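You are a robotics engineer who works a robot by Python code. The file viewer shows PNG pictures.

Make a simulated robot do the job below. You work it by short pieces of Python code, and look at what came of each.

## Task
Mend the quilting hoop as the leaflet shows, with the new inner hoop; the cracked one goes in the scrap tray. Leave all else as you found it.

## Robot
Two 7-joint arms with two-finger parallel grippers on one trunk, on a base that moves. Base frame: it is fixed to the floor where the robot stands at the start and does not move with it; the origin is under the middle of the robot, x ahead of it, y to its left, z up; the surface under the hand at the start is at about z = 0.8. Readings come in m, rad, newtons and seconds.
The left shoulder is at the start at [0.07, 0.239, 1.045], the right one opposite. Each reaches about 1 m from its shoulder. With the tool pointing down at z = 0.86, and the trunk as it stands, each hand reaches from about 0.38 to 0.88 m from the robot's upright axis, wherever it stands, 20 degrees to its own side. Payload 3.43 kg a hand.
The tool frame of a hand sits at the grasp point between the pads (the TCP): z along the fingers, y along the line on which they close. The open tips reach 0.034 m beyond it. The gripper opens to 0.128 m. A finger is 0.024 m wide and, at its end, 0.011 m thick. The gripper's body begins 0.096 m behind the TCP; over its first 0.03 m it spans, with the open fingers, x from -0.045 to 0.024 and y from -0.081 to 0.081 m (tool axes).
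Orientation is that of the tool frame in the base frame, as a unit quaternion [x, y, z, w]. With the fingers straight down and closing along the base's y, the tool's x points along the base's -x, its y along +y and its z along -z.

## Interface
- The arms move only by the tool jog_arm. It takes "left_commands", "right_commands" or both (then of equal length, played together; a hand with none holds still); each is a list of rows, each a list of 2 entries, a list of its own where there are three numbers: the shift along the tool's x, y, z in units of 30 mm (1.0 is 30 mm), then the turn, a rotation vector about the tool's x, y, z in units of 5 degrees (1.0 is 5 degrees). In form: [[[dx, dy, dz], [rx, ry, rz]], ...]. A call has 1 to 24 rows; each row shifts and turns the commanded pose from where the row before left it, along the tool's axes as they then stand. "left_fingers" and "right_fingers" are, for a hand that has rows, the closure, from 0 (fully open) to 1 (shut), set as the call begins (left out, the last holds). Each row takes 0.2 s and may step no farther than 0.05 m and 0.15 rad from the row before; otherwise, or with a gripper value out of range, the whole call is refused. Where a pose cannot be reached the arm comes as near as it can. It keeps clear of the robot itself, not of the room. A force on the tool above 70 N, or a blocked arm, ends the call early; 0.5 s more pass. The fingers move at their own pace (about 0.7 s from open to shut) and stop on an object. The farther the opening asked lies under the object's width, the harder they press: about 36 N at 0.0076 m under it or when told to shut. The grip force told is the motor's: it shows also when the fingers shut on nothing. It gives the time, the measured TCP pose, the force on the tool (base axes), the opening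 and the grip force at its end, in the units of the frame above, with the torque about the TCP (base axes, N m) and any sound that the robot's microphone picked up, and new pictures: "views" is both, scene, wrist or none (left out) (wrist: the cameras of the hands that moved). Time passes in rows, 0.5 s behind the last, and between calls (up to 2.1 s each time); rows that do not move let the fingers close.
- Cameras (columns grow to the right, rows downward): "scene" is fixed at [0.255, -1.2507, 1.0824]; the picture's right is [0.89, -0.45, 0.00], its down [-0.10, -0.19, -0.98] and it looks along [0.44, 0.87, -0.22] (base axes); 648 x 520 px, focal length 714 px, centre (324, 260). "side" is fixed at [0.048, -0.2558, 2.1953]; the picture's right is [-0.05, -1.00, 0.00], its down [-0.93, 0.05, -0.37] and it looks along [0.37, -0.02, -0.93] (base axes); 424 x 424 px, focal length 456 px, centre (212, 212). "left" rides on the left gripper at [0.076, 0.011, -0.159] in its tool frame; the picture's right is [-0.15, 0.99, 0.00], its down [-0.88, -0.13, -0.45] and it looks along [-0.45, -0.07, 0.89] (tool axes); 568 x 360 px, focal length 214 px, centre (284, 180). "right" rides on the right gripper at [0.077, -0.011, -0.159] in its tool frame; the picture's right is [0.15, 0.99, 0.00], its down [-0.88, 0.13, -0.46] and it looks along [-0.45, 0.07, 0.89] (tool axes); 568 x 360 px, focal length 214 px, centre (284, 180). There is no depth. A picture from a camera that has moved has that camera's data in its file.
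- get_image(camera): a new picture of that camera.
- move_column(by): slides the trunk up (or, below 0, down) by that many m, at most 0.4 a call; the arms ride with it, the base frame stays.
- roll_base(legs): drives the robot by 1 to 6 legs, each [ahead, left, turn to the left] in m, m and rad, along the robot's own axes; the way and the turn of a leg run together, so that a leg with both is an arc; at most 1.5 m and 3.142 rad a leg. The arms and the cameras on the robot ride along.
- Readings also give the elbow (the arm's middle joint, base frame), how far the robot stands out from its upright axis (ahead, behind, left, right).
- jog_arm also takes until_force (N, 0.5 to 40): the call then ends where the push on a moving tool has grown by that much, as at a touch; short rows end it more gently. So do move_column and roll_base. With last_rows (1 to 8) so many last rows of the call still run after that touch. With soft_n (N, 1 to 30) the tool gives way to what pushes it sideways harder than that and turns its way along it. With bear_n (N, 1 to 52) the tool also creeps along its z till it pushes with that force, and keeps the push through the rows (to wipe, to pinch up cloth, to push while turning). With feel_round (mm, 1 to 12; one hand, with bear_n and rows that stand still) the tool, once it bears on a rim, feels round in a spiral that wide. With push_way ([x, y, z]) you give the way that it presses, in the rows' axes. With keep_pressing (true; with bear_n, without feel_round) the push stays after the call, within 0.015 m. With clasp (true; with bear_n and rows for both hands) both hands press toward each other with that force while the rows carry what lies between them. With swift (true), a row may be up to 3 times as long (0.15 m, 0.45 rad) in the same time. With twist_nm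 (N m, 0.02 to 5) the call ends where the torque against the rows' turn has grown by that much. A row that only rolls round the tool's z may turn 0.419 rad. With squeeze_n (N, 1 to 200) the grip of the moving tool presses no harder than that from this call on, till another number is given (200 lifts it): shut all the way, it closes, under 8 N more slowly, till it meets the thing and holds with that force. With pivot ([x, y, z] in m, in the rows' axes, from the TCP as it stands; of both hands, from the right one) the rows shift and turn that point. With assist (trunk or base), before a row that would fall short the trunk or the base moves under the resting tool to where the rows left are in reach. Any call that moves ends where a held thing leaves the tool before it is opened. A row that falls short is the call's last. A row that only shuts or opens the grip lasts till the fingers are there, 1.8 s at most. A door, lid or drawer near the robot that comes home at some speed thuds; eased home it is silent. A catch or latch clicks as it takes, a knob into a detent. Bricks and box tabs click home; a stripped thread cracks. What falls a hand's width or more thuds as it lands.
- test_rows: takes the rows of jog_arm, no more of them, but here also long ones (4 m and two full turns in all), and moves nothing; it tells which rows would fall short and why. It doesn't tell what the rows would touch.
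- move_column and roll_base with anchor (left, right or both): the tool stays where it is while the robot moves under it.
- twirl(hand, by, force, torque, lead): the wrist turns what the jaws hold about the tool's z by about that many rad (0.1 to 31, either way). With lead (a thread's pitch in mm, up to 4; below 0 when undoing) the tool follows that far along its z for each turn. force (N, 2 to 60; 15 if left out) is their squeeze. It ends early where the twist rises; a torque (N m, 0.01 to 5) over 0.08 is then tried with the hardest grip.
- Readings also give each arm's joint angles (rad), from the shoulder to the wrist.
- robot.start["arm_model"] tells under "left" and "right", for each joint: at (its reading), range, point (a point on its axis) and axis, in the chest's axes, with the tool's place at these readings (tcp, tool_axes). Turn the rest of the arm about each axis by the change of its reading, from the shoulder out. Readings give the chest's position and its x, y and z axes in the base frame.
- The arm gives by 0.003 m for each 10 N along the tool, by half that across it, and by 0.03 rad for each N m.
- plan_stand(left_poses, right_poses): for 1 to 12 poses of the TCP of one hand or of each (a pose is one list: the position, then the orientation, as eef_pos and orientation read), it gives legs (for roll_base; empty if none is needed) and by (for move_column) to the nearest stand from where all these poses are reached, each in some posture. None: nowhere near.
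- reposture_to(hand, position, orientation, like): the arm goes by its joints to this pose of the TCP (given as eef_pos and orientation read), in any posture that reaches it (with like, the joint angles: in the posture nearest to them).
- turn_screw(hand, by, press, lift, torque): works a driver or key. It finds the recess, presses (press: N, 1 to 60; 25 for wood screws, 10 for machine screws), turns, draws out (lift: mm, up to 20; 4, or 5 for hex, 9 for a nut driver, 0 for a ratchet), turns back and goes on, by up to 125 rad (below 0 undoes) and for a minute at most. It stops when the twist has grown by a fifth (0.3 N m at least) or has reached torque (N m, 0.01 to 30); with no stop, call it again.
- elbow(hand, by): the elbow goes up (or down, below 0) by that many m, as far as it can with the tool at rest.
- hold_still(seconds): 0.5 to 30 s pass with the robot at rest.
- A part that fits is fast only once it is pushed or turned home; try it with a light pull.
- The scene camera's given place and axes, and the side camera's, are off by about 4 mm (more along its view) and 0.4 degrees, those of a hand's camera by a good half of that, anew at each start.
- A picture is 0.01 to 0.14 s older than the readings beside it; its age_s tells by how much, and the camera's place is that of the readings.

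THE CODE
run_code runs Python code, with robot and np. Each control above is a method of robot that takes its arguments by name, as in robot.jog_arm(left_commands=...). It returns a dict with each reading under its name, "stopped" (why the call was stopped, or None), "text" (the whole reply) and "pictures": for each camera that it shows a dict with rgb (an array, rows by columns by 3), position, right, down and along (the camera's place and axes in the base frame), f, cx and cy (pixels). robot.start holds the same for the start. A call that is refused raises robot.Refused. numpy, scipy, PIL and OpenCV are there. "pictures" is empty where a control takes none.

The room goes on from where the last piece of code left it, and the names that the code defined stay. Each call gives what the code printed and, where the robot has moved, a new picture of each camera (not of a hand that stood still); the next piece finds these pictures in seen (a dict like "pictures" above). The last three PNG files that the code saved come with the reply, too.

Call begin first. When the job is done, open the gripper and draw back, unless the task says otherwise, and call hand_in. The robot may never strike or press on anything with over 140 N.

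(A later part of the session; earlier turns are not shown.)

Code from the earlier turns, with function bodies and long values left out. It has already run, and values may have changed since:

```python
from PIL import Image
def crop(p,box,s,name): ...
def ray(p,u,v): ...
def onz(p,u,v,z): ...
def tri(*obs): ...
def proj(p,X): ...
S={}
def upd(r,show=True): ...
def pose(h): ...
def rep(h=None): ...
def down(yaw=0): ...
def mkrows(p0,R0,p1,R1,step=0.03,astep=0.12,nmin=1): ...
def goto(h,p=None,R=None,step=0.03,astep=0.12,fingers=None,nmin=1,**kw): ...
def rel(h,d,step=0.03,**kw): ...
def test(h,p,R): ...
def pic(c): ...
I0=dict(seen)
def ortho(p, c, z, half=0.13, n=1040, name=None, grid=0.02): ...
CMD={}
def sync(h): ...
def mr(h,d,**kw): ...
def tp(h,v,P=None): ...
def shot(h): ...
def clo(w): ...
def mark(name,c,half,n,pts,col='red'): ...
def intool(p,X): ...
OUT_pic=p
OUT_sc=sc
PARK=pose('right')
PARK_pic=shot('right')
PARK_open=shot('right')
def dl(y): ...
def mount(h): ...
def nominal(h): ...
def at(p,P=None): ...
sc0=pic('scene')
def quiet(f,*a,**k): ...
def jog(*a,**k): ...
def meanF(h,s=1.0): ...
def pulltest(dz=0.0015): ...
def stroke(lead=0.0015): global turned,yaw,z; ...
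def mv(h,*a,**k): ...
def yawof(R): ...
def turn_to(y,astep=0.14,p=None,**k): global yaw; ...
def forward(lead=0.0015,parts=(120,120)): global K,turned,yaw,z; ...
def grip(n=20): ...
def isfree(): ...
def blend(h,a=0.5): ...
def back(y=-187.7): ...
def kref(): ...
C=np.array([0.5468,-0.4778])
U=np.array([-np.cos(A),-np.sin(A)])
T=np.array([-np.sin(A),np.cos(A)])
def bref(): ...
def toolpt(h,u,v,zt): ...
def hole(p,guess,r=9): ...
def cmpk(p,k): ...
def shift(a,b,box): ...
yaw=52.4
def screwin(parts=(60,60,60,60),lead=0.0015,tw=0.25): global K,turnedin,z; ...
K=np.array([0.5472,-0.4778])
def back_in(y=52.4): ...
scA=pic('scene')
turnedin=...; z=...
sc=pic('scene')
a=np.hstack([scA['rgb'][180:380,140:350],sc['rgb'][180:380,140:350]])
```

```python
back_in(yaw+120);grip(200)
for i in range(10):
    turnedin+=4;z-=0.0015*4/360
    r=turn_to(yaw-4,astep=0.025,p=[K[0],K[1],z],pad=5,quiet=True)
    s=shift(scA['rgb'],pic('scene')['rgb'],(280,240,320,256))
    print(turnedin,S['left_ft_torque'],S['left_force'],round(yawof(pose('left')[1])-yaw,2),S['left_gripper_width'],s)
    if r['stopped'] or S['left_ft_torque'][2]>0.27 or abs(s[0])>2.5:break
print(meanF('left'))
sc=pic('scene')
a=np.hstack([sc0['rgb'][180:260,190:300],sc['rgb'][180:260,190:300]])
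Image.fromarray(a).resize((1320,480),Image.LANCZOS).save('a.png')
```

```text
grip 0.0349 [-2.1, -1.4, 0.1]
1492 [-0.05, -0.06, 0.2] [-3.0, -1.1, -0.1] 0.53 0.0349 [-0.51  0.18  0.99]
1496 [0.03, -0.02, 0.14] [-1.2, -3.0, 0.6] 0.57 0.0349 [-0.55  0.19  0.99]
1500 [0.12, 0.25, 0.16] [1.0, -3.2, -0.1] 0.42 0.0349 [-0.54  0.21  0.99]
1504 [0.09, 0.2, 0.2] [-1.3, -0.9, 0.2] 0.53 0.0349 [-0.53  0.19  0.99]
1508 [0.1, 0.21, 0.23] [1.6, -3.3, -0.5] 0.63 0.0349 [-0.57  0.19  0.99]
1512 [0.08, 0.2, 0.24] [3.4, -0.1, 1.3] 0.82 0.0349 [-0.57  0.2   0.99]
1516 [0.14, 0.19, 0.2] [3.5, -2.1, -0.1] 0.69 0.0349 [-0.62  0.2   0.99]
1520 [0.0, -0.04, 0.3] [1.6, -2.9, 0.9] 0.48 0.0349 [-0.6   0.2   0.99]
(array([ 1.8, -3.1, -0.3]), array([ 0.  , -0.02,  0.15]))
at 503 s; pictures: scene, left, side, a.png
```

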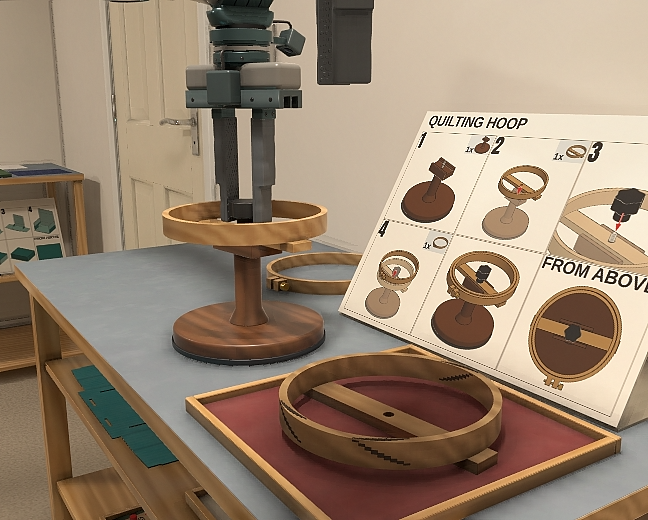

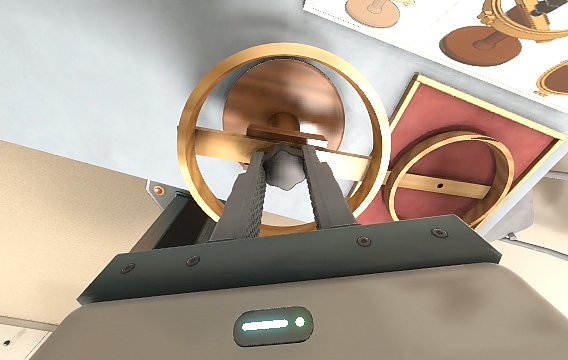

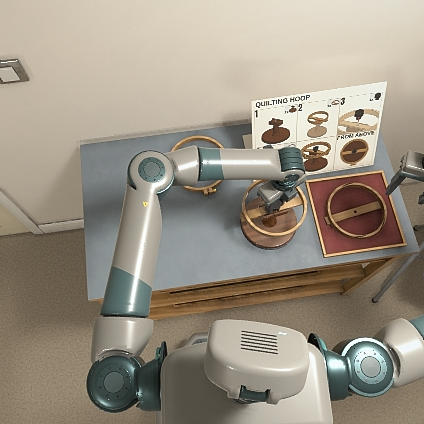

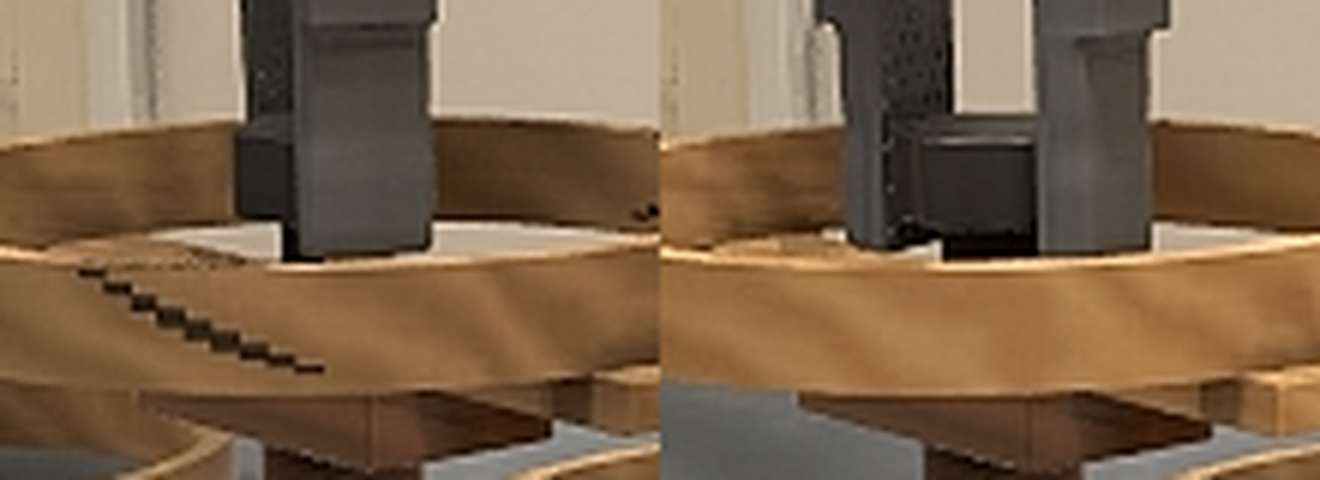

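```python
mv('left',fingers=clo(0.055),pad=4);sync('left')
mr('left',[0,0,0.04],step=0.008,until_force=5)
mr('left',[0,0,0.06],step=0.025)
turn_to(0,astep=0.2,p=[0.58,-0.3,1.10],step=0.03)
mv('left',[0.62,0.10,1.10],down(0),step=0.03,fingers=0.0)
blend('right',1.0)
mv('right',[0.52,-0.50,1.08],down(0),step=0.03,fingers=clo(0.075))
mv('right',[0.66,-0.29,1.04],down(14),step=0.03);blend('right')
mv('right',[PARK[0][0]-0.0005,PARK[0][1],0.885],down(14.1),step=0.02,pad=2)
p=shot('right')
ortho(at(p),PARK[0][:2],0.810,half=0.06,n=960,name='a.png',grid=0.01)
ortho(at(PARK_open),PARK[0][:2],0.810,half=0.06,n=960,name='b.png',grid=0.01)
```

```text
left p [ 0.5471 -0.4762  0.9771] err mm [ 0.2  1.9 -0.8] rot err deg [-0.08 -0.14  0.23] F [0.7, -0.4, -0.6] T [0.04, 0.02, -0.02] w 0.0551 g 0.1
left p [ 0.5478 -0.4763  1.0171] err mm [ 0.7 -0.1  0. ] rot err deg [0. 0. 0.] F [-0.6, 0.4, -0.3] T [-0.02, -0.01, 0.0] w 0.0551 g 0.2
left p [ 0.5469 -0.4763  1.0787] err mm [-0.2 -0.1  1.6] rot err deg [-0.14  0.08 -0.  ] F [-0.7, 0.4, 0.3] T [0.01, 0.03, 0.03] w 0.0551 g 0.1
Traceback (most recent call last):
  File "code6", line 9, in mv
    r=jog(h,mkrows(p0,R0,p,R,step,astep,nmin)+[ZR]*pad,fingers,**kw)
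  File "code22", line 12, in jog
    def jog(*a,**k): return quiet(_jog,*a,**k)
                            ~~~~~^^^^^^^^^^^^^
  File "code22", line 7, in quiet
    with contextlib.redirect_stdout(b): r=f(*a,**k)
                                          ~^^^^^^^^
  File "code4", line 21, in jog
    r=upd(robot.jog_arm(**a,**kw))
          ~~~~~~~~~~~~~^^^^^^^^^^
Refused: row 1 steps farther than a row can; nothing moved
at 508 s; pictures: scene, left, side
```

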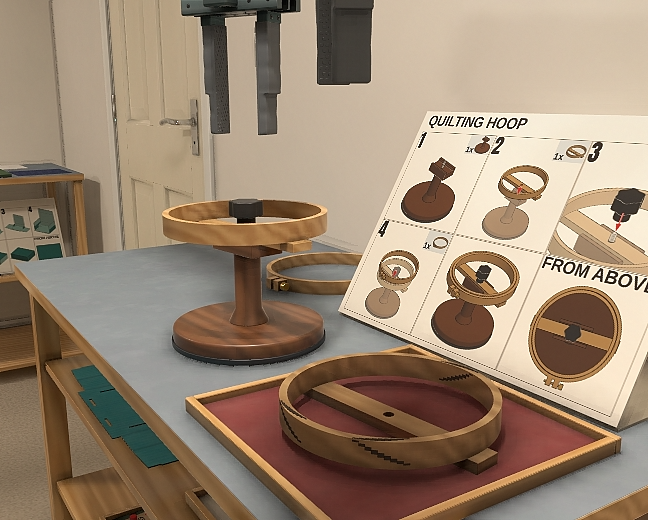

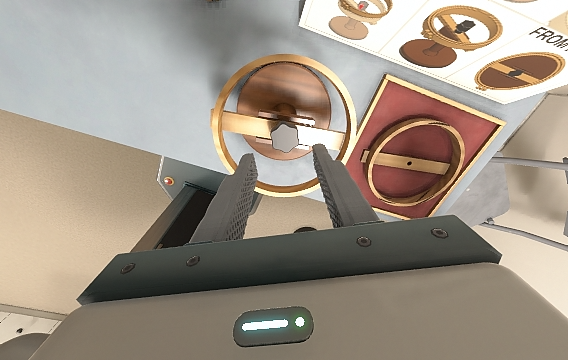

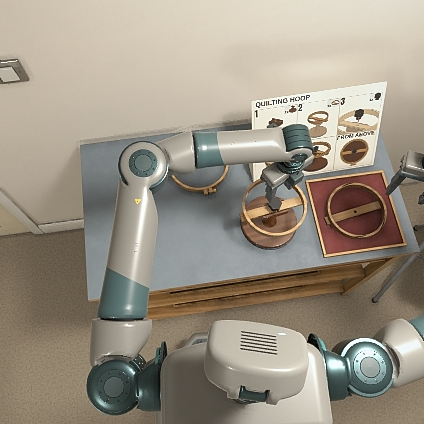

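```python
yaw=yawof(CMD['left'][1]);print(yaw)
turn_to(0,astep=0.13,p=[0.58,-0.3,1.10],step=0.03)
mv('left',[0.62,0.10,1.10],down(0),step=0.03,fingers=0.0)
blend('right',1.0)
mv('right',[0.52,-0.50,1.08],down(0),step=0.03,fingers=clo(0.075))
mv('right',[0.66,-0.29,1.04],down(14),step=0.03);blend('right')
mv('right',[PARK[0][0]-0.0005,PARK[0][1],0.885],down(14.1),step=0.02,pad=2)
p=shot('right')
ortho(at(p),PARK[0][:2],0.810,half=0.06,n=960,name='a.png',grid=0.01)
ortho(at(PARK_open),PARK[0][:2],0.810,half=0.06,n=960,name='b.png',grid=0.01)
```

```text
-147.3697099652381
left p [ 0.5626 -0.3906  1.0887] err mm [-1.  -2.5  0.1] rot err deg [-0.07 -0.09  0.11] F [-0.3, 0.0, -0.3] T [-0.04, -0.01, 0.0] w 0.0551 g 0.0
left p [ 0.5807 -0.3015  1.0997] err mm [ 0.7 -1.5 -0.3] rot err deg [-0.11  0.   -0.11] F [0.2, 0.9, 0.0] T [0.0, 0.03, -0.01] w 0.0551 g 0.0
left p [0.6212 0.1006 1.0975] err mm [ 1.2  0.6 -2.5] rot err deg [-0.11  0.11 -0.11] F [-0.2, -0.2, 0.2] T [-0.01, 0.02, 0.04] w 0.1282 g 0.1
right p [ 0.5192 -0.4994  1.0814] err mm [-0.8  0.6  1.4] rot err deg [ 0.11 -0.11  0.  ] F [0.0, 0.0, -0.8] T [-0.03, 0.03, 0.03] w 0.0751 g 0.1
right p [ 0.6583 -0.289   1.0427] err mm [-1.7  1.   2.7] rot err deg [-0.13  0.1  -0.22] F [0.3, -0.1, 0.8] T [0.04, 0.04, 0.0] w 0.0751 g 0.1
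right p [ 0.6632 -0.291   0.8871] err mm [ 1.6 -0.2  2.1] rot err deg [ 0.24 -0.09  0.15] F [-0.4, 0.9, -1.6] T [-0.01, -0.01, 0.0] w 0.0751 g 0.1
at 525 s; pictures: scene, right, left, side, a.png, b.png
```

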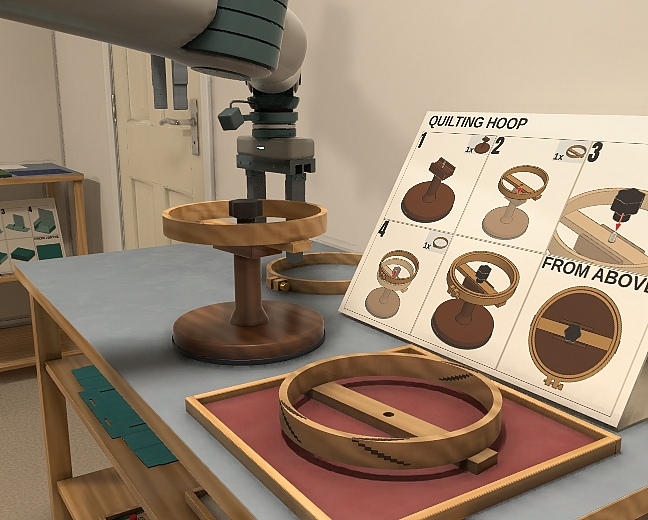

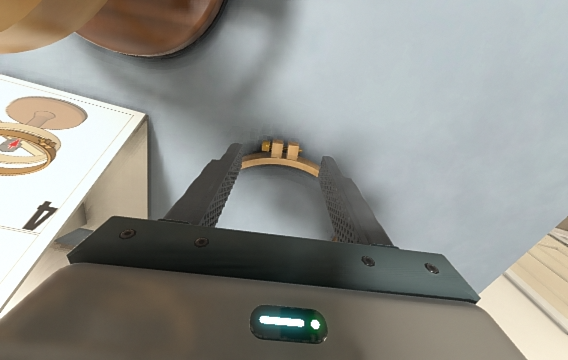

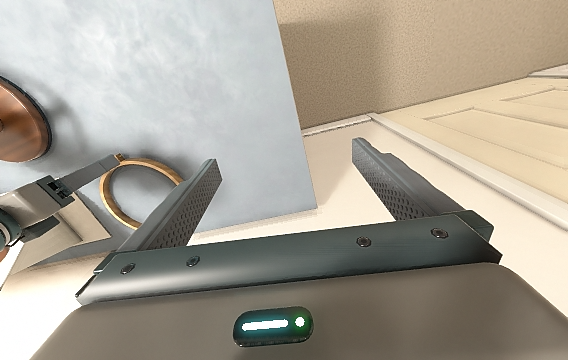

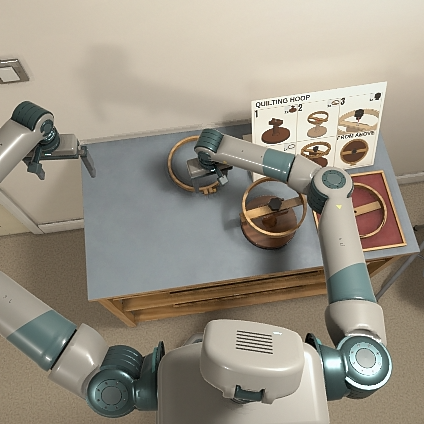

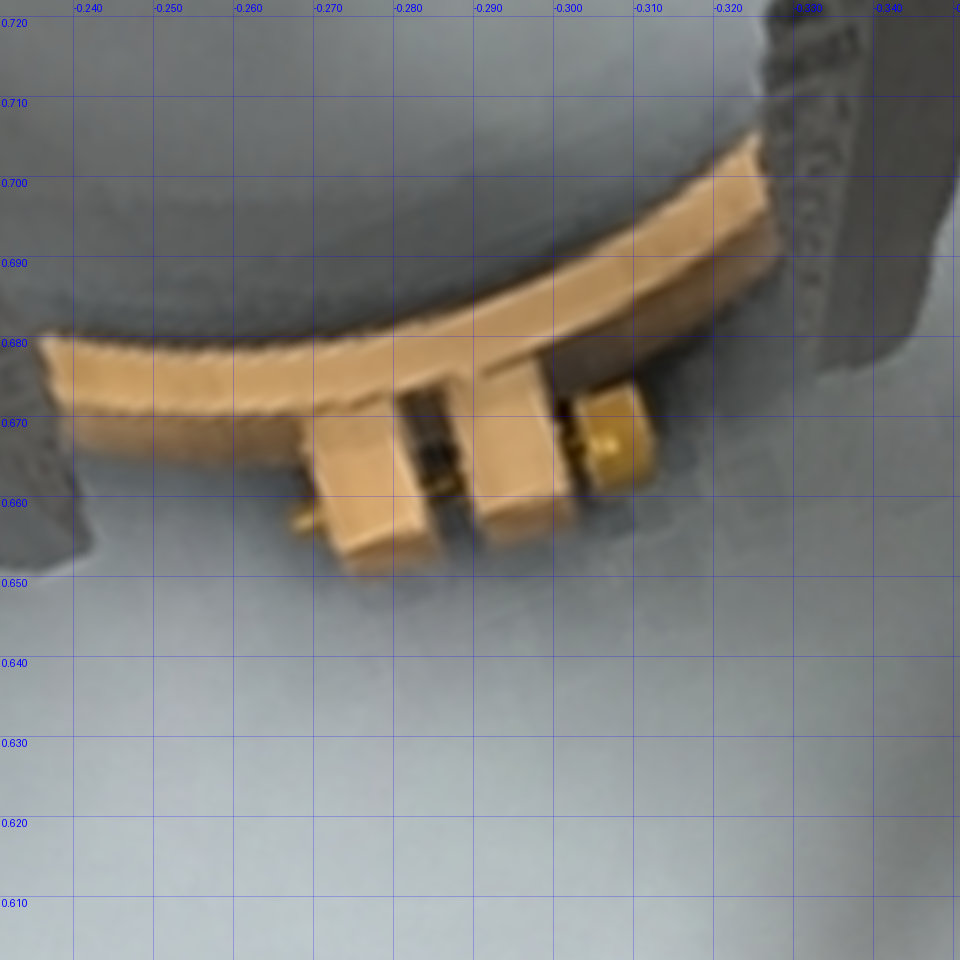

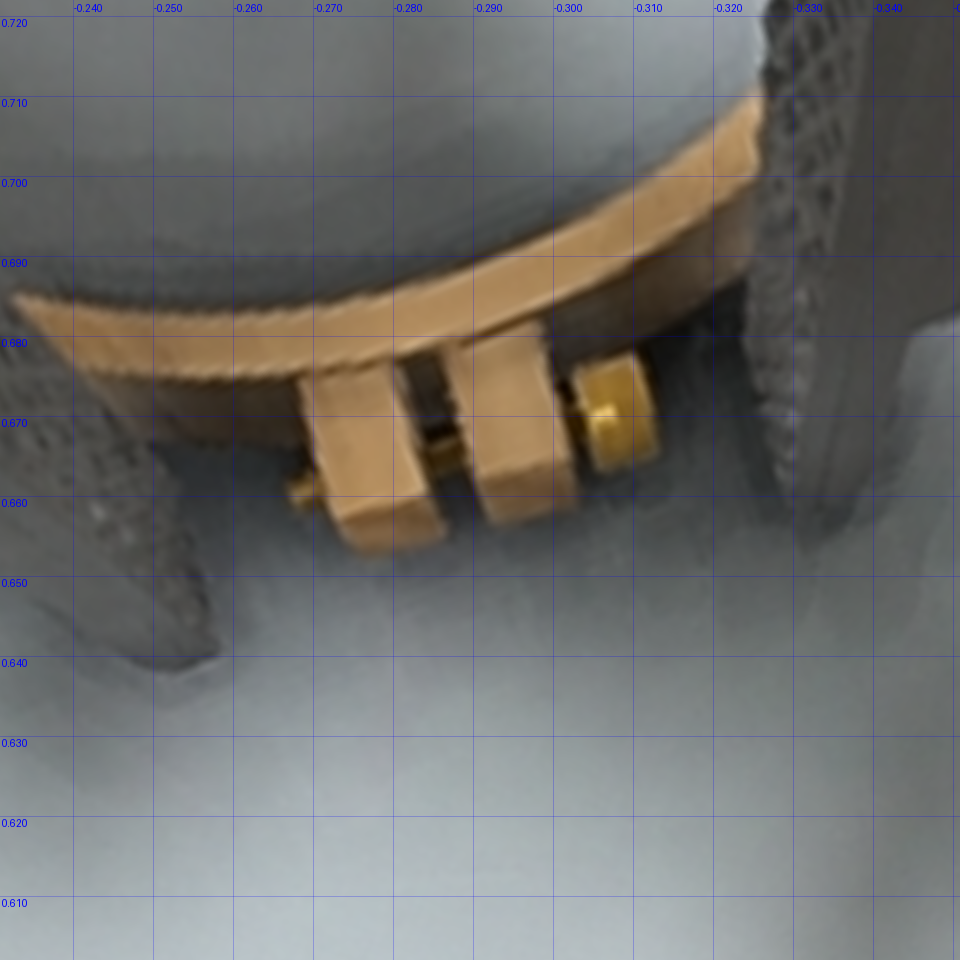

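```python
blend('right',1.0)
Rp=PARK[1]
mv('right',[PARK[0][0]-0.0012,PARK[0][1],0.86],Rp,step=0.008,until_force=4)
mv('right',[PARK[0][0]-0.0012,PARK[0][1],0.8370],Rp,step=0.003,until_force=4,pad=2)
p=shot('right');print(shift(PARK_open['rgb'],p['rgb'],(255,150,310,192)))
a=np.hstack([PARK_open['rgb'][130:220,230:340],p['rgb'][130:220,230:340]])
Image.fromarray(a).resize((1320,540),Image.LANCZOS).save('a.png')
```

```text
right p [ 0.6618 -0.291   0.858 ] err mm [ 0.9 -0.2 -2. ] rot err deg [-0.24  0.09  0.11] F [0.8, -1.0, 0.9] T [-0.01, 0.0, 0.0] w 0.0751 g 0.0
right p [ 0.6606 -0.2906  0.834 ] err mm [-0.3  0.2 -3. ] rot err deg [-0.13  0.1   0.11] F [0.5, 0.0, -0.1] T [0.01, 0.04, 0.04] w 0.0751 g 0.0
[0.5  0.54 0.99]
at 529 s; pictures: scene, right, side, a.png
```

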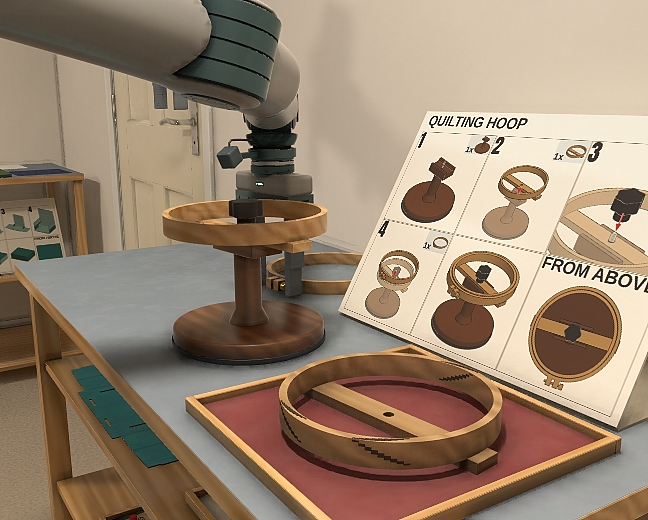

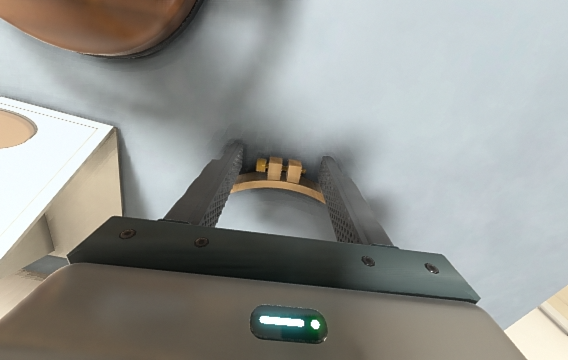

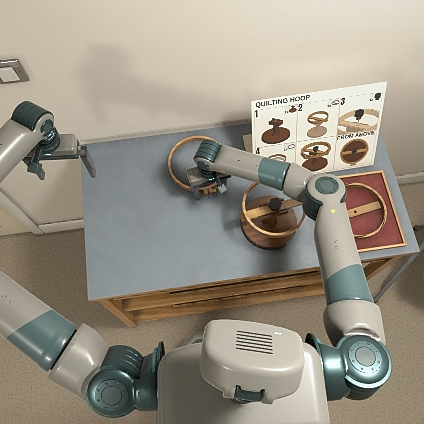

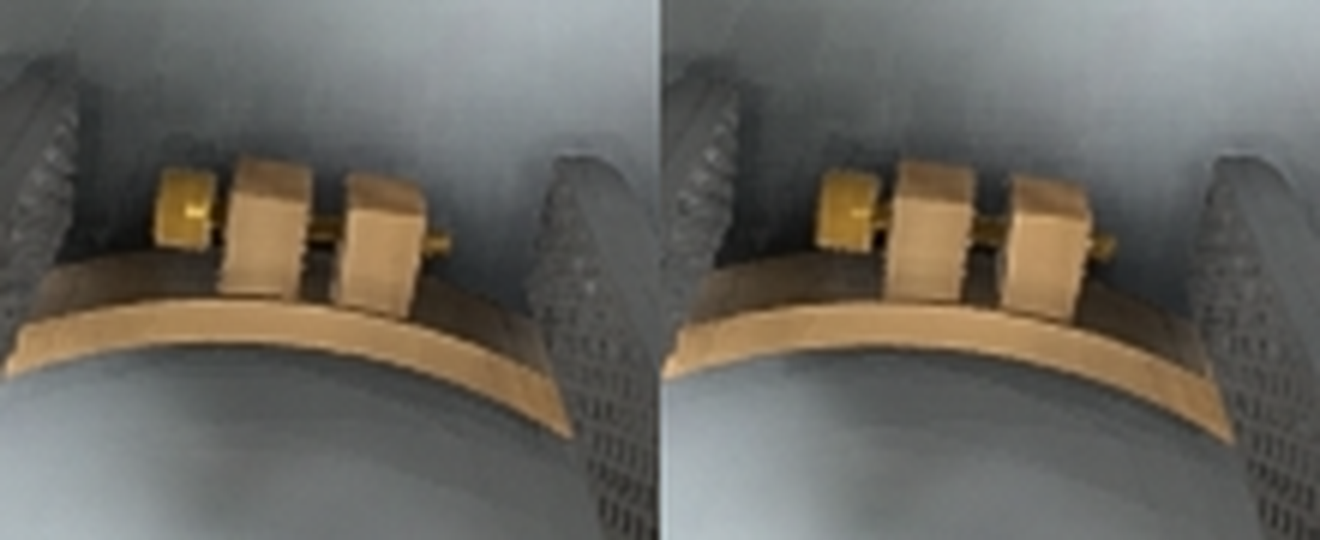

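```python
mr('right',[-0.0001,0.0004,0.0012],pad=2)
mv('right',fingers=1.0,pad=5,squeeze_n=12)
mv('right',fingers=1.0,pad=3,squeeze_n=200)
p=shot('right');print('vs first grip',shift(OUT_pic['rgb'],p['rgb'],(265,154,303,189)),shift(PARK_pic['rgb'],p['rgb'],(265,154,303,189)))
assert abs(S['right_gripper_width']-0.0453)<0.002
mr('right',[0,0,0.02],step=0.004,until_force=6)
mv('right',[0.66,-0.29,1.0],down(14),step=0.015);blend('right')
mv('right',[0.50,-0.29,1.03],down(14),step=0.015)
mv('right',[0.4365,-0.5088,1.03],down(14),step=0.015,pad=2);blend('right')
mv('right',[0.4365,-0.5088,1.000],down(14),step=0.005,pad=3,until_force=3)
p=shot('right');sc=pic('scene')
print('vs first grip',shift(OUT_pic['rgb'],p['rgb'],(265,154,303,189)))
crop(sc,(110,150,350,290),5,'a.png')
crop(p,(220,120,350,250),8,'b.png')
```

```text
right p [ 0.6612 -0.2898  0.8361] err mm [ 0.4  0.6 -2.1] rot err deg [-0.24  0.09  0.11] F [0.5, -0.5, 0.4] T [-0.01, -0.02, -0.01] w 0.0751 g 0.0
right p [ 0.6609 -0.29    0.8365] err mm [ 0.1  0.4 -1.7] rot err deg [-0.16  0.33 -0.  ] F [0.0, 0.0, -0.9] T [0.0, -0.01, 0.0] w 0.0456 g 10.2
right p [ 0.6612 -0.2903  0.8366] err mm [ 0.4  0.1 -1.6] rot err deg [-0.16  0.33 -0.  ] F [0.0, -0.6, -0.1] T [-0.03, 0.04, 0.02] w 0.0453 g 34.8
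vs first grip [0.05 1.39 0.9 ] [-0.05  0.72  0.99]
right p [ 0.6622 -0.2893  0.8557] err mm [ 1.4  1.1 -2.5] rot err deg [-0.11 -0.01 -0.11] F [0.1, 0.2, -0.9] T [0.0, 0.08, -0.02] w 0.0453 g 35.6
right p [ 0.6612 -0.2895  0.9977] err mm [ 1.2  0.5 -2.3] rot err deg [-0.13  0.1   0.01] F [0.3, -0.5, -0.6] T [0.03, 0.11, -0.03] w 0.0453 g 35.2
right p [ 0.4987 -0.2899  1.0287] err mm [-1.3  0.1 -1.3] rot err deg [-0.11 -0.01  0.01] F [0.7, 0.1, -1.1] T [-0.05, 0.07, -0.01] w 0.0453 g 34.5
right p [ 0.4333 -0.5074  1.0299] err mm [-3.2  1.4 -0.1] rot err deg [0.1  0.13 0.01] F [0.4, -0.6, -2.0] T [-0.03, 0.1, 0.02] w 0.0453 g 34.8
right p [ 0.4349 -0.51    0.9988] err mm [-1.6 -1.2 -1.2] rot err deg [-0.01  0.11  0.01] F [-0.3, -0.4, -1.1] T [0.02, 0.08, 0.01] w 0.0453 g 35.2
vs first grip [0.02 1.2  0.96]
at 547 s; pictures: scene, right, side, a.png, b.png
```

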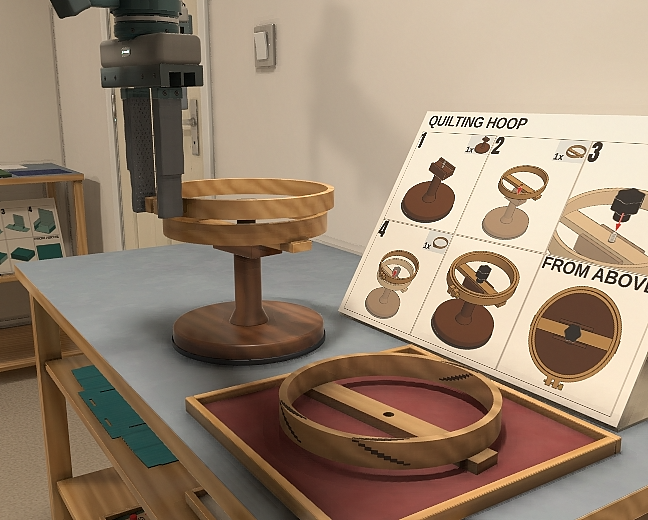

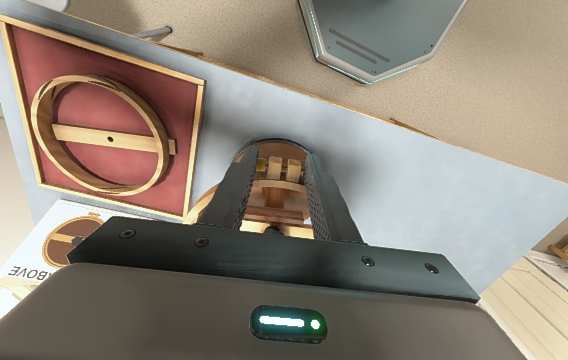

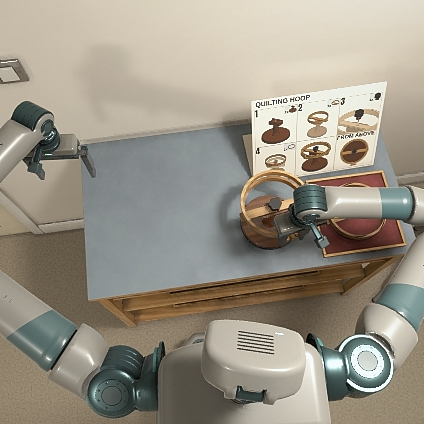

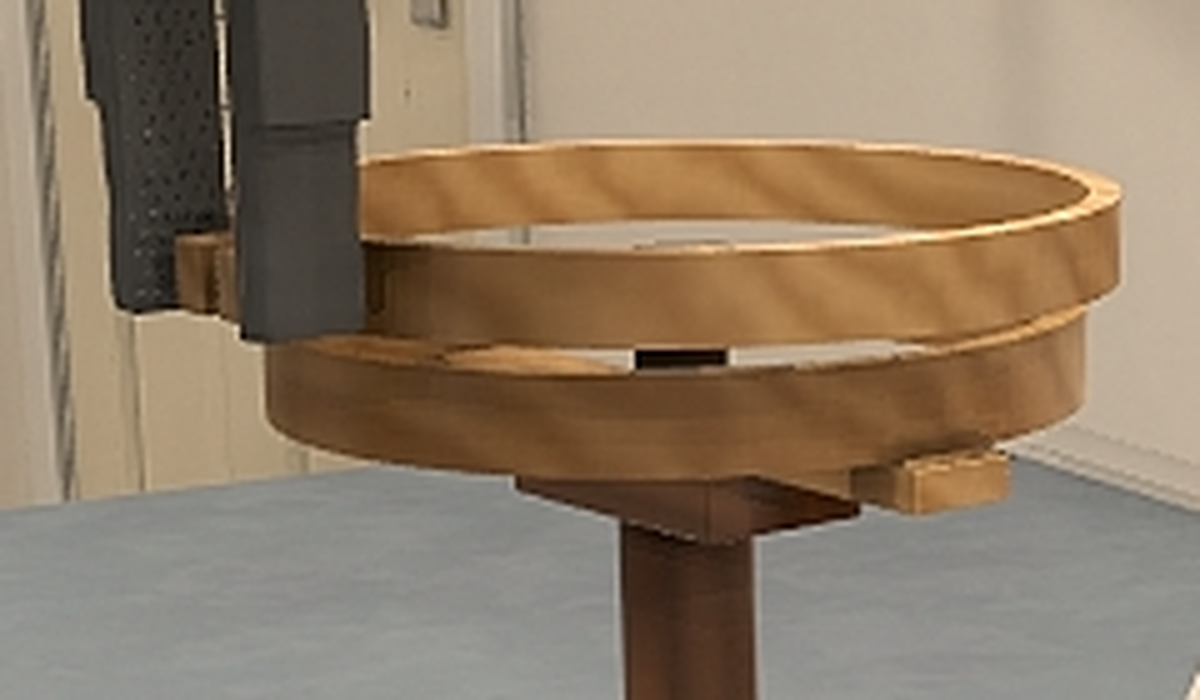

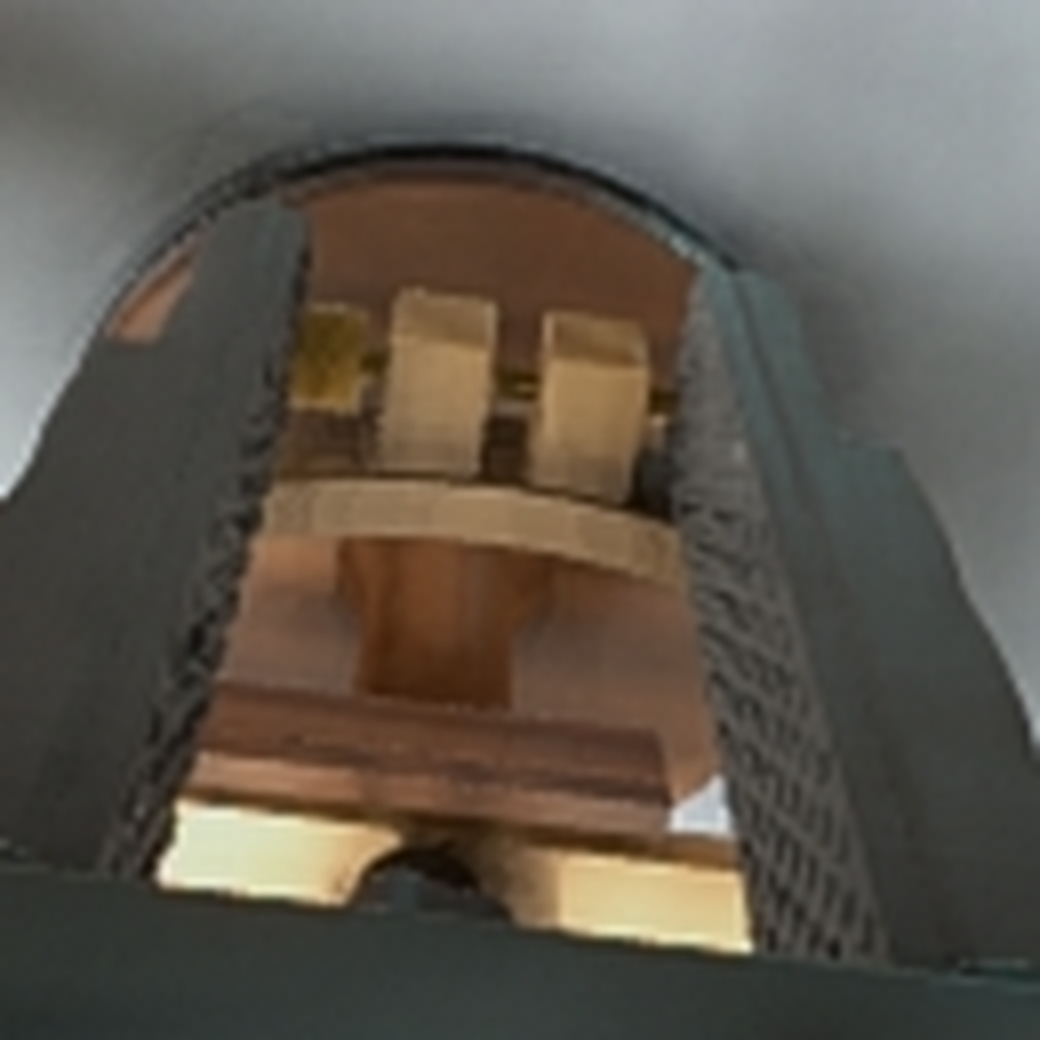

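```python
mr('right',[0.0003,0.0005,0],pad=1)
ims=[];ref=None
for zt in(0.995,0.992,0.989):
    r=mv('right',[*CMD['right'][0][:2],zt],step=0.001,until_force=3,pad=3)
    s=pic('scene')['rgb'];ims.append(s[175:255,125:345])
    if r['stopped']:break
a=np.vstack(ims);Image.fromarray(a).resize((1100,a.shape[0]*5),Image.LANCZOS).save('a.png')
p=shot('right');crop(p,(180,120,380,250),6,'b.png')
```

```text
right p [ 0.4353 -0.5104  0.9989] err mm [-1.5 -2.1 -1.1] rot err deg [-0.01  0.11  0.01] F [1.2, 0.7, -0.6] T [0.02, 0.07, 0.02] w 0.0453 g 34.8
right p [ 0.4383 -0.5095  0.9946] err mm [ 1.5 -1.2 -0.4] rot err deg [-0.01  0.11  0.01] F [0.0, 0.7, -0.8] T [0.02, 0.05, 0.0] w 0.0453 g 35.0
right p [ 0.4372 -0.5091  0.9905] err mm [ 0.4 -0.8 -1.5] rot err deg [-0.01  0.11  0.01] F [0.3, -0.1, -1.0] T [-0.01, 0.07, 0.01] w 0.0453 g 34.4
right p [ 0.4374 -0.5104  0.9871] err mm [ 0.6 -2.1 -1.9] rot err deg [-0.01  0.11  0.01] F [0.3, 0.3, -0.8] T [-0.03, 0.1, -0.01] w 0.0453 g 35.0
at 553 s; pictures: scene, right, side, a.png, b.png
```

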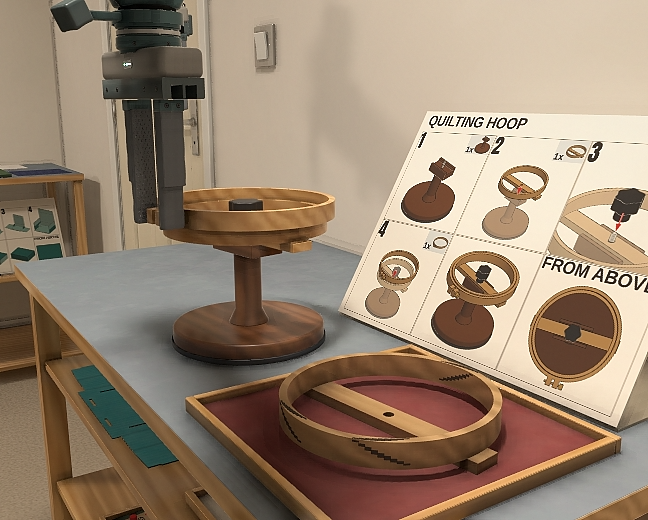

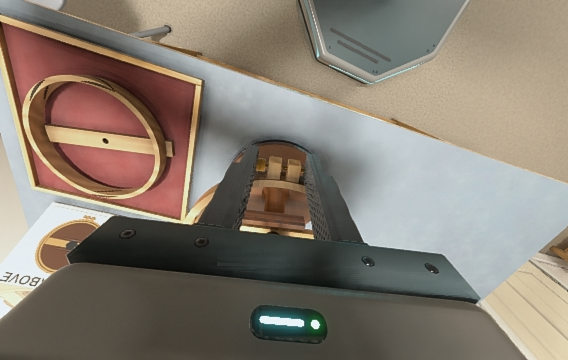

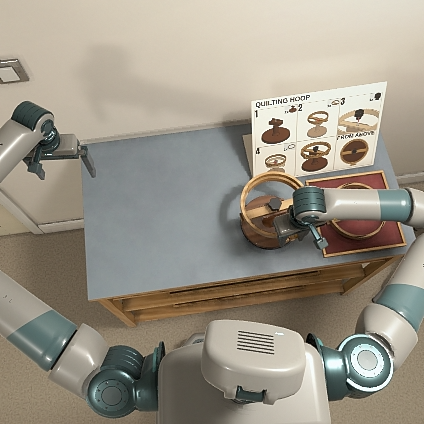

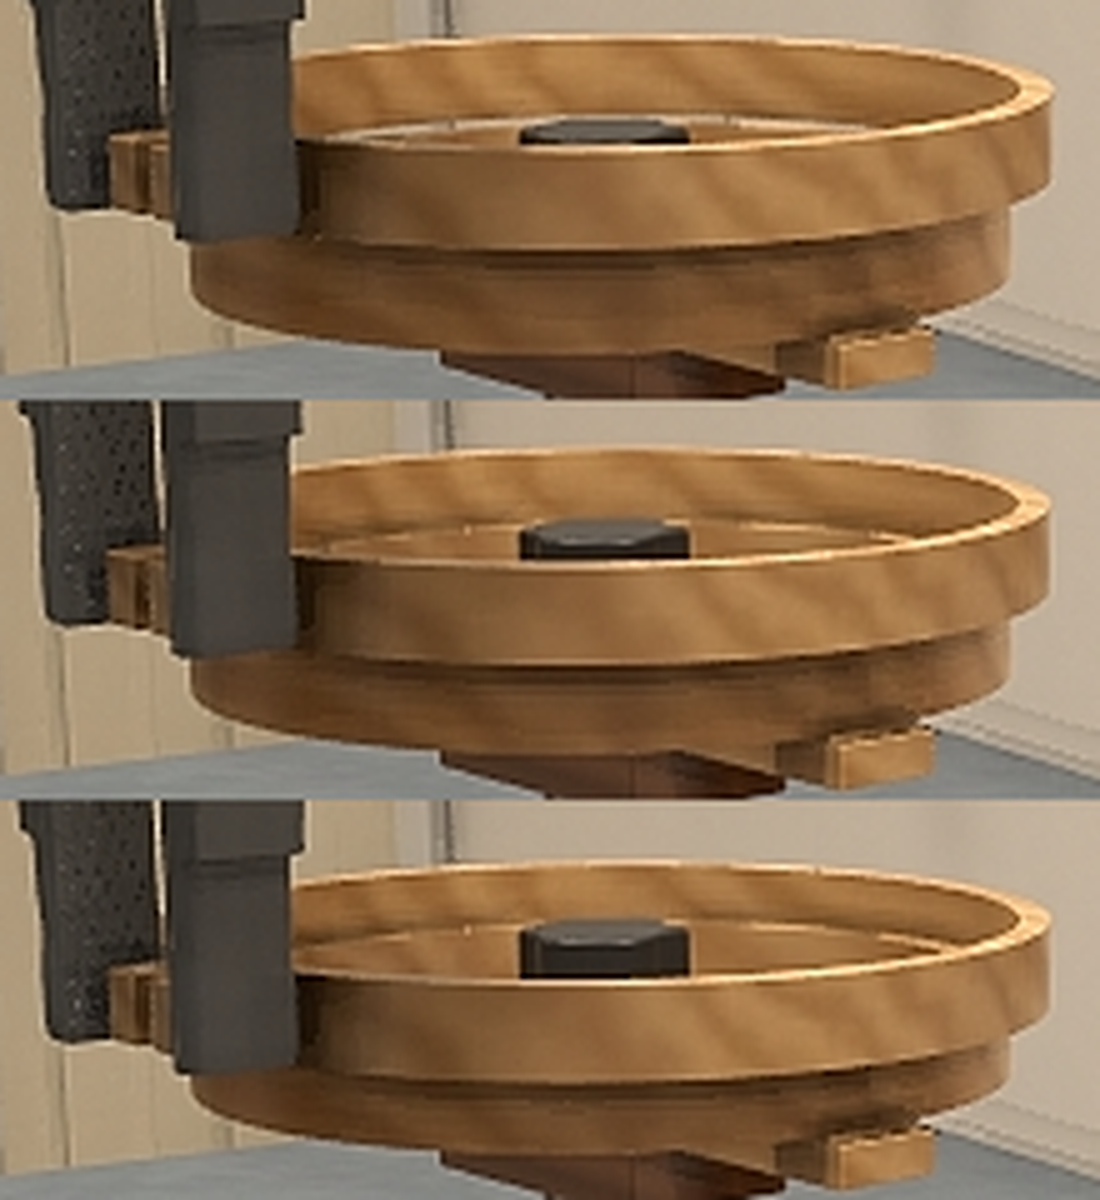

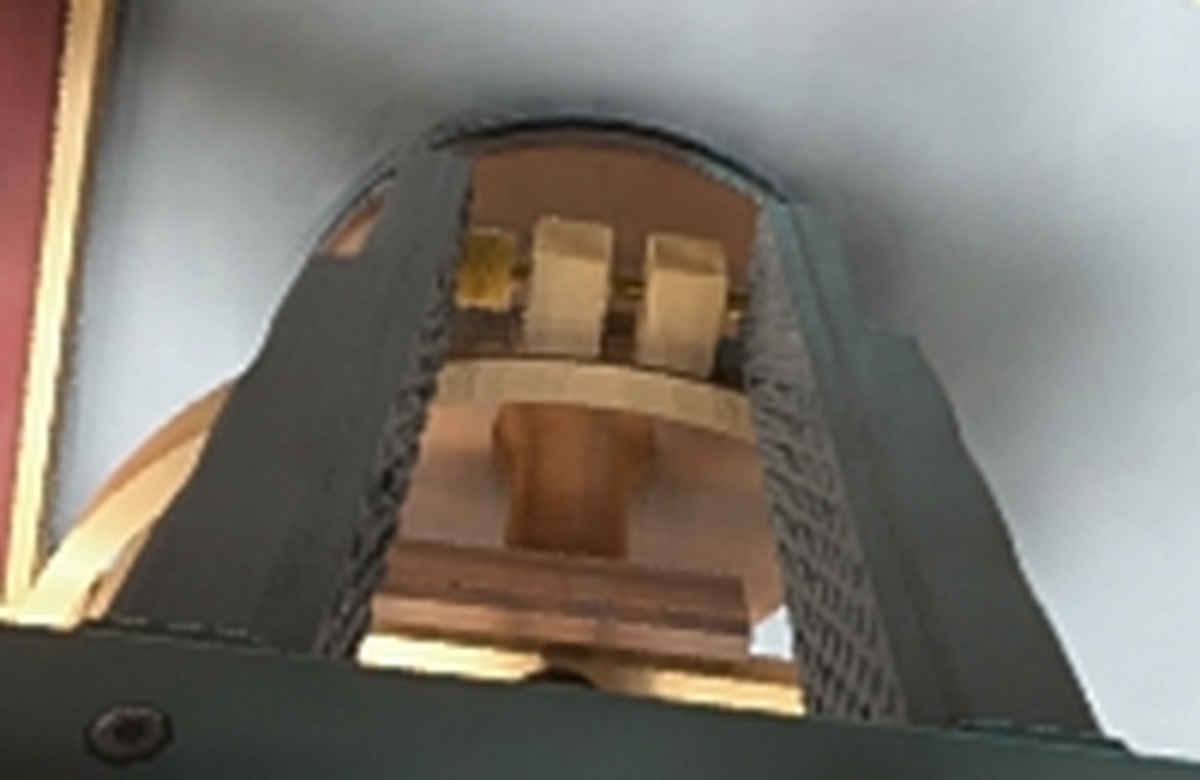

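```python
r=mv('right',[*CMD['right'][0][:2],0.976],step=0.0012,until_force=3.5,pad=2)
if not r['stopped']:
    r=mv('right',[*CMD['right'][0][:2],0.9715],step=0.0008,until_force=3,pad=4)
print(meanF('right'))
sc=pic('scene')
a=np.vstack([OUT_sc['rgb'][175:265,125:345],sc['rgb'][175:265,125:345]]);Image.fromarray(a).resize((1100,a.shape[0]*5),Image.LANCZOS).save('a.png')
p=shot('right');crop(p,(220,120,350,250),8,'b.png')
```

```text
right p [ 0.4358 -0.5096  0.9745] err mm [-1.  -1.3 -1.5] rot err deg [-0.33 -0.16 -0.11] F [-0.1, 0.8, -0.8] T [0.02, 0.03, 0.11] w 0.0453 g 35.0
right p [ 0.4358 -0.5105  0.971 ] err mm [-1.  -2.2 -0.5] rot err deg [-0.2  -0.26  0.02] F [0.3, 3.2, -0.4] T [0.08, 0.01, 0.16] w 0.0453 g 34.8
(array([ 0.7,  1.6, -0.4]), array([ 0.06, -0.04,  0.17]))
at 559 s; pictures: scene, right, side, a.png, b.png
```

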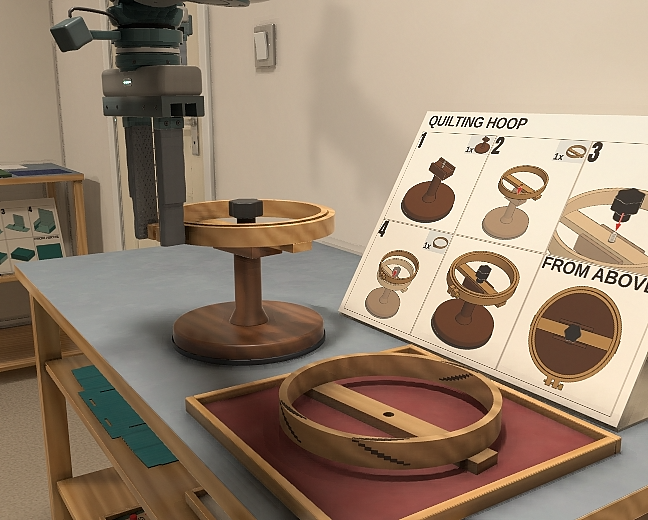

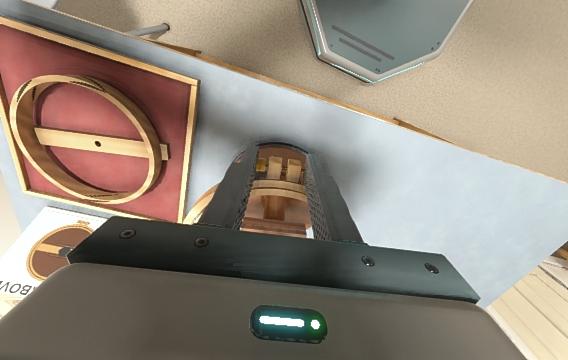

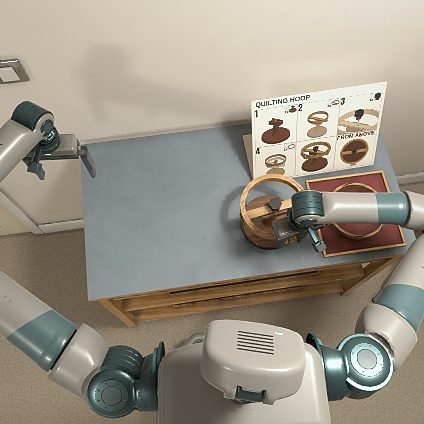

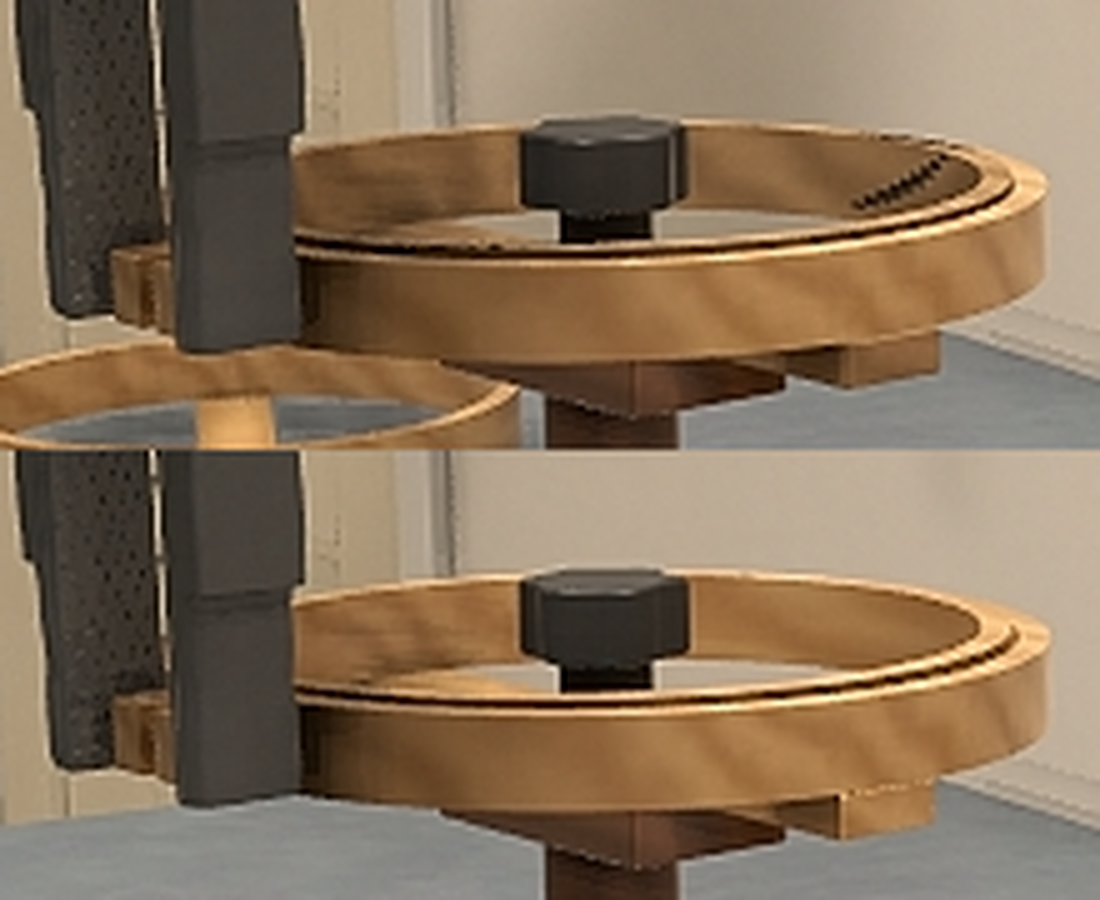

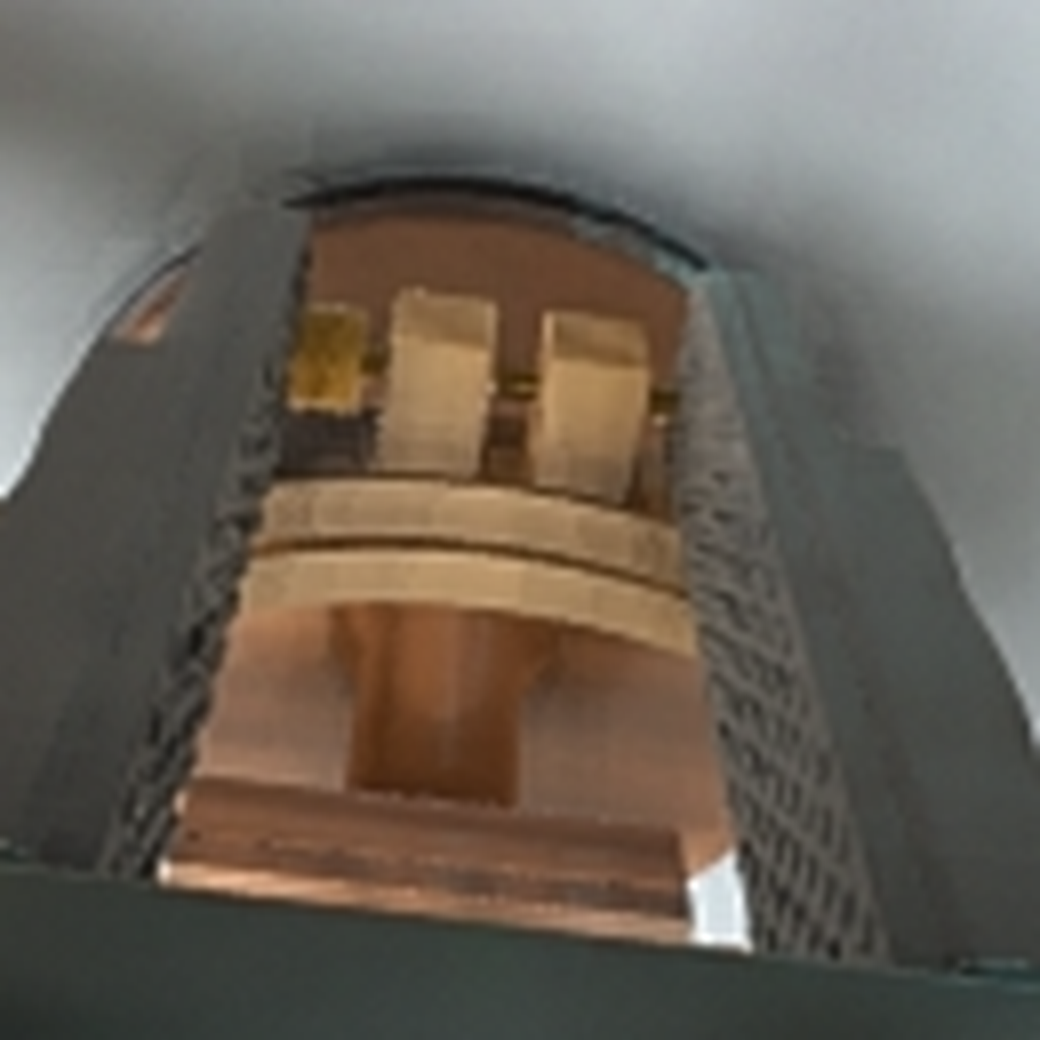

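```python
mr('right',[*(T*0.0009),0],pad=3)
mv('right',fingers=clo(0.06),pad=3)
mr('right',[*(U*0.004),0],fingers=clo(0.075),step=0.002,pad=2)
mr('right',[0,0,0.04],step=0.006,until_force=4)
mr('right',[0,0,0.03],step=0.02)
mv('right',[0.56,-0.477,1.04],down(0),step=0.025,fingers=0.0,pad=3)
p=shot('right');sc=pic('scene')
ortho(at(p),C,0.954,half=0.13,n=1040,name='a.png',grid=0)
a=np.vstack([I0['scene']['rgb'][185:275,135:345],sc['rgb'][185:275,135:345]]);Image.fromarray(a).resize((1260,a.shape[0]*6),Image.LANCZOS).save('b.png')
```

```text
right p [ 0.4353 -0.5103  0.9712] err mm [-1.3 -2.9 -0.3] rot err deg [-0.33 -0.16 -0.11] F [0.0, 0.3, -0.1] T [0.03, 0.04, 0.08] w 0.0453 g 35.3
right p [ 0.436  -0.5107  0.9705] err mm [-0.6 -3.3 -1. ] rot err deg [-0.33 -0.16 -0.11] F [0.8, -0.4, 0.0] T [0.01, -0.01, -0.01] w 0.0597 g 0.1
right p [ 0.4321 -0.5097  0.9712] err mm [-0.6 -1.3 -0.3] rot err deg [-0.34 -0.04 -0.11] F [0.7, -0.1, -0.5] T [0.05, 0.01, 0.02] w 0.075 g 0.0
right p [ 0.4323 -0.5112  1.011 ] err mm [-0.4 -2.8 -0.5] rot err deg [-0.34 -0.04 -0.11] F [0.3, 0.9, -0.3] T [-0.02, 0.0, 0.01] w 0.075 g 0.0
right p [ 0.4343 -0.5099  1.0404] err mm [ 1.6 -1.5 -1.1] rot err deg [-0.34 -0.04 -0.11] F [0.0, -0.1, -0.2] T [0.01, 0.02, 0.01] w 0.075 g 0.2
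right p [ 0.5602 -0.4785  1.041 ] err mm [ 0.2 -1.5  1. ] rot err deg [-0.23  0.    0.  ] F [-0.2, 0.4, -1.0] T [0.0, 0.01, 0.02] w 0.1279 g 0.0
at 567 s; pictures: scene, right, side, a.png, b.png
```

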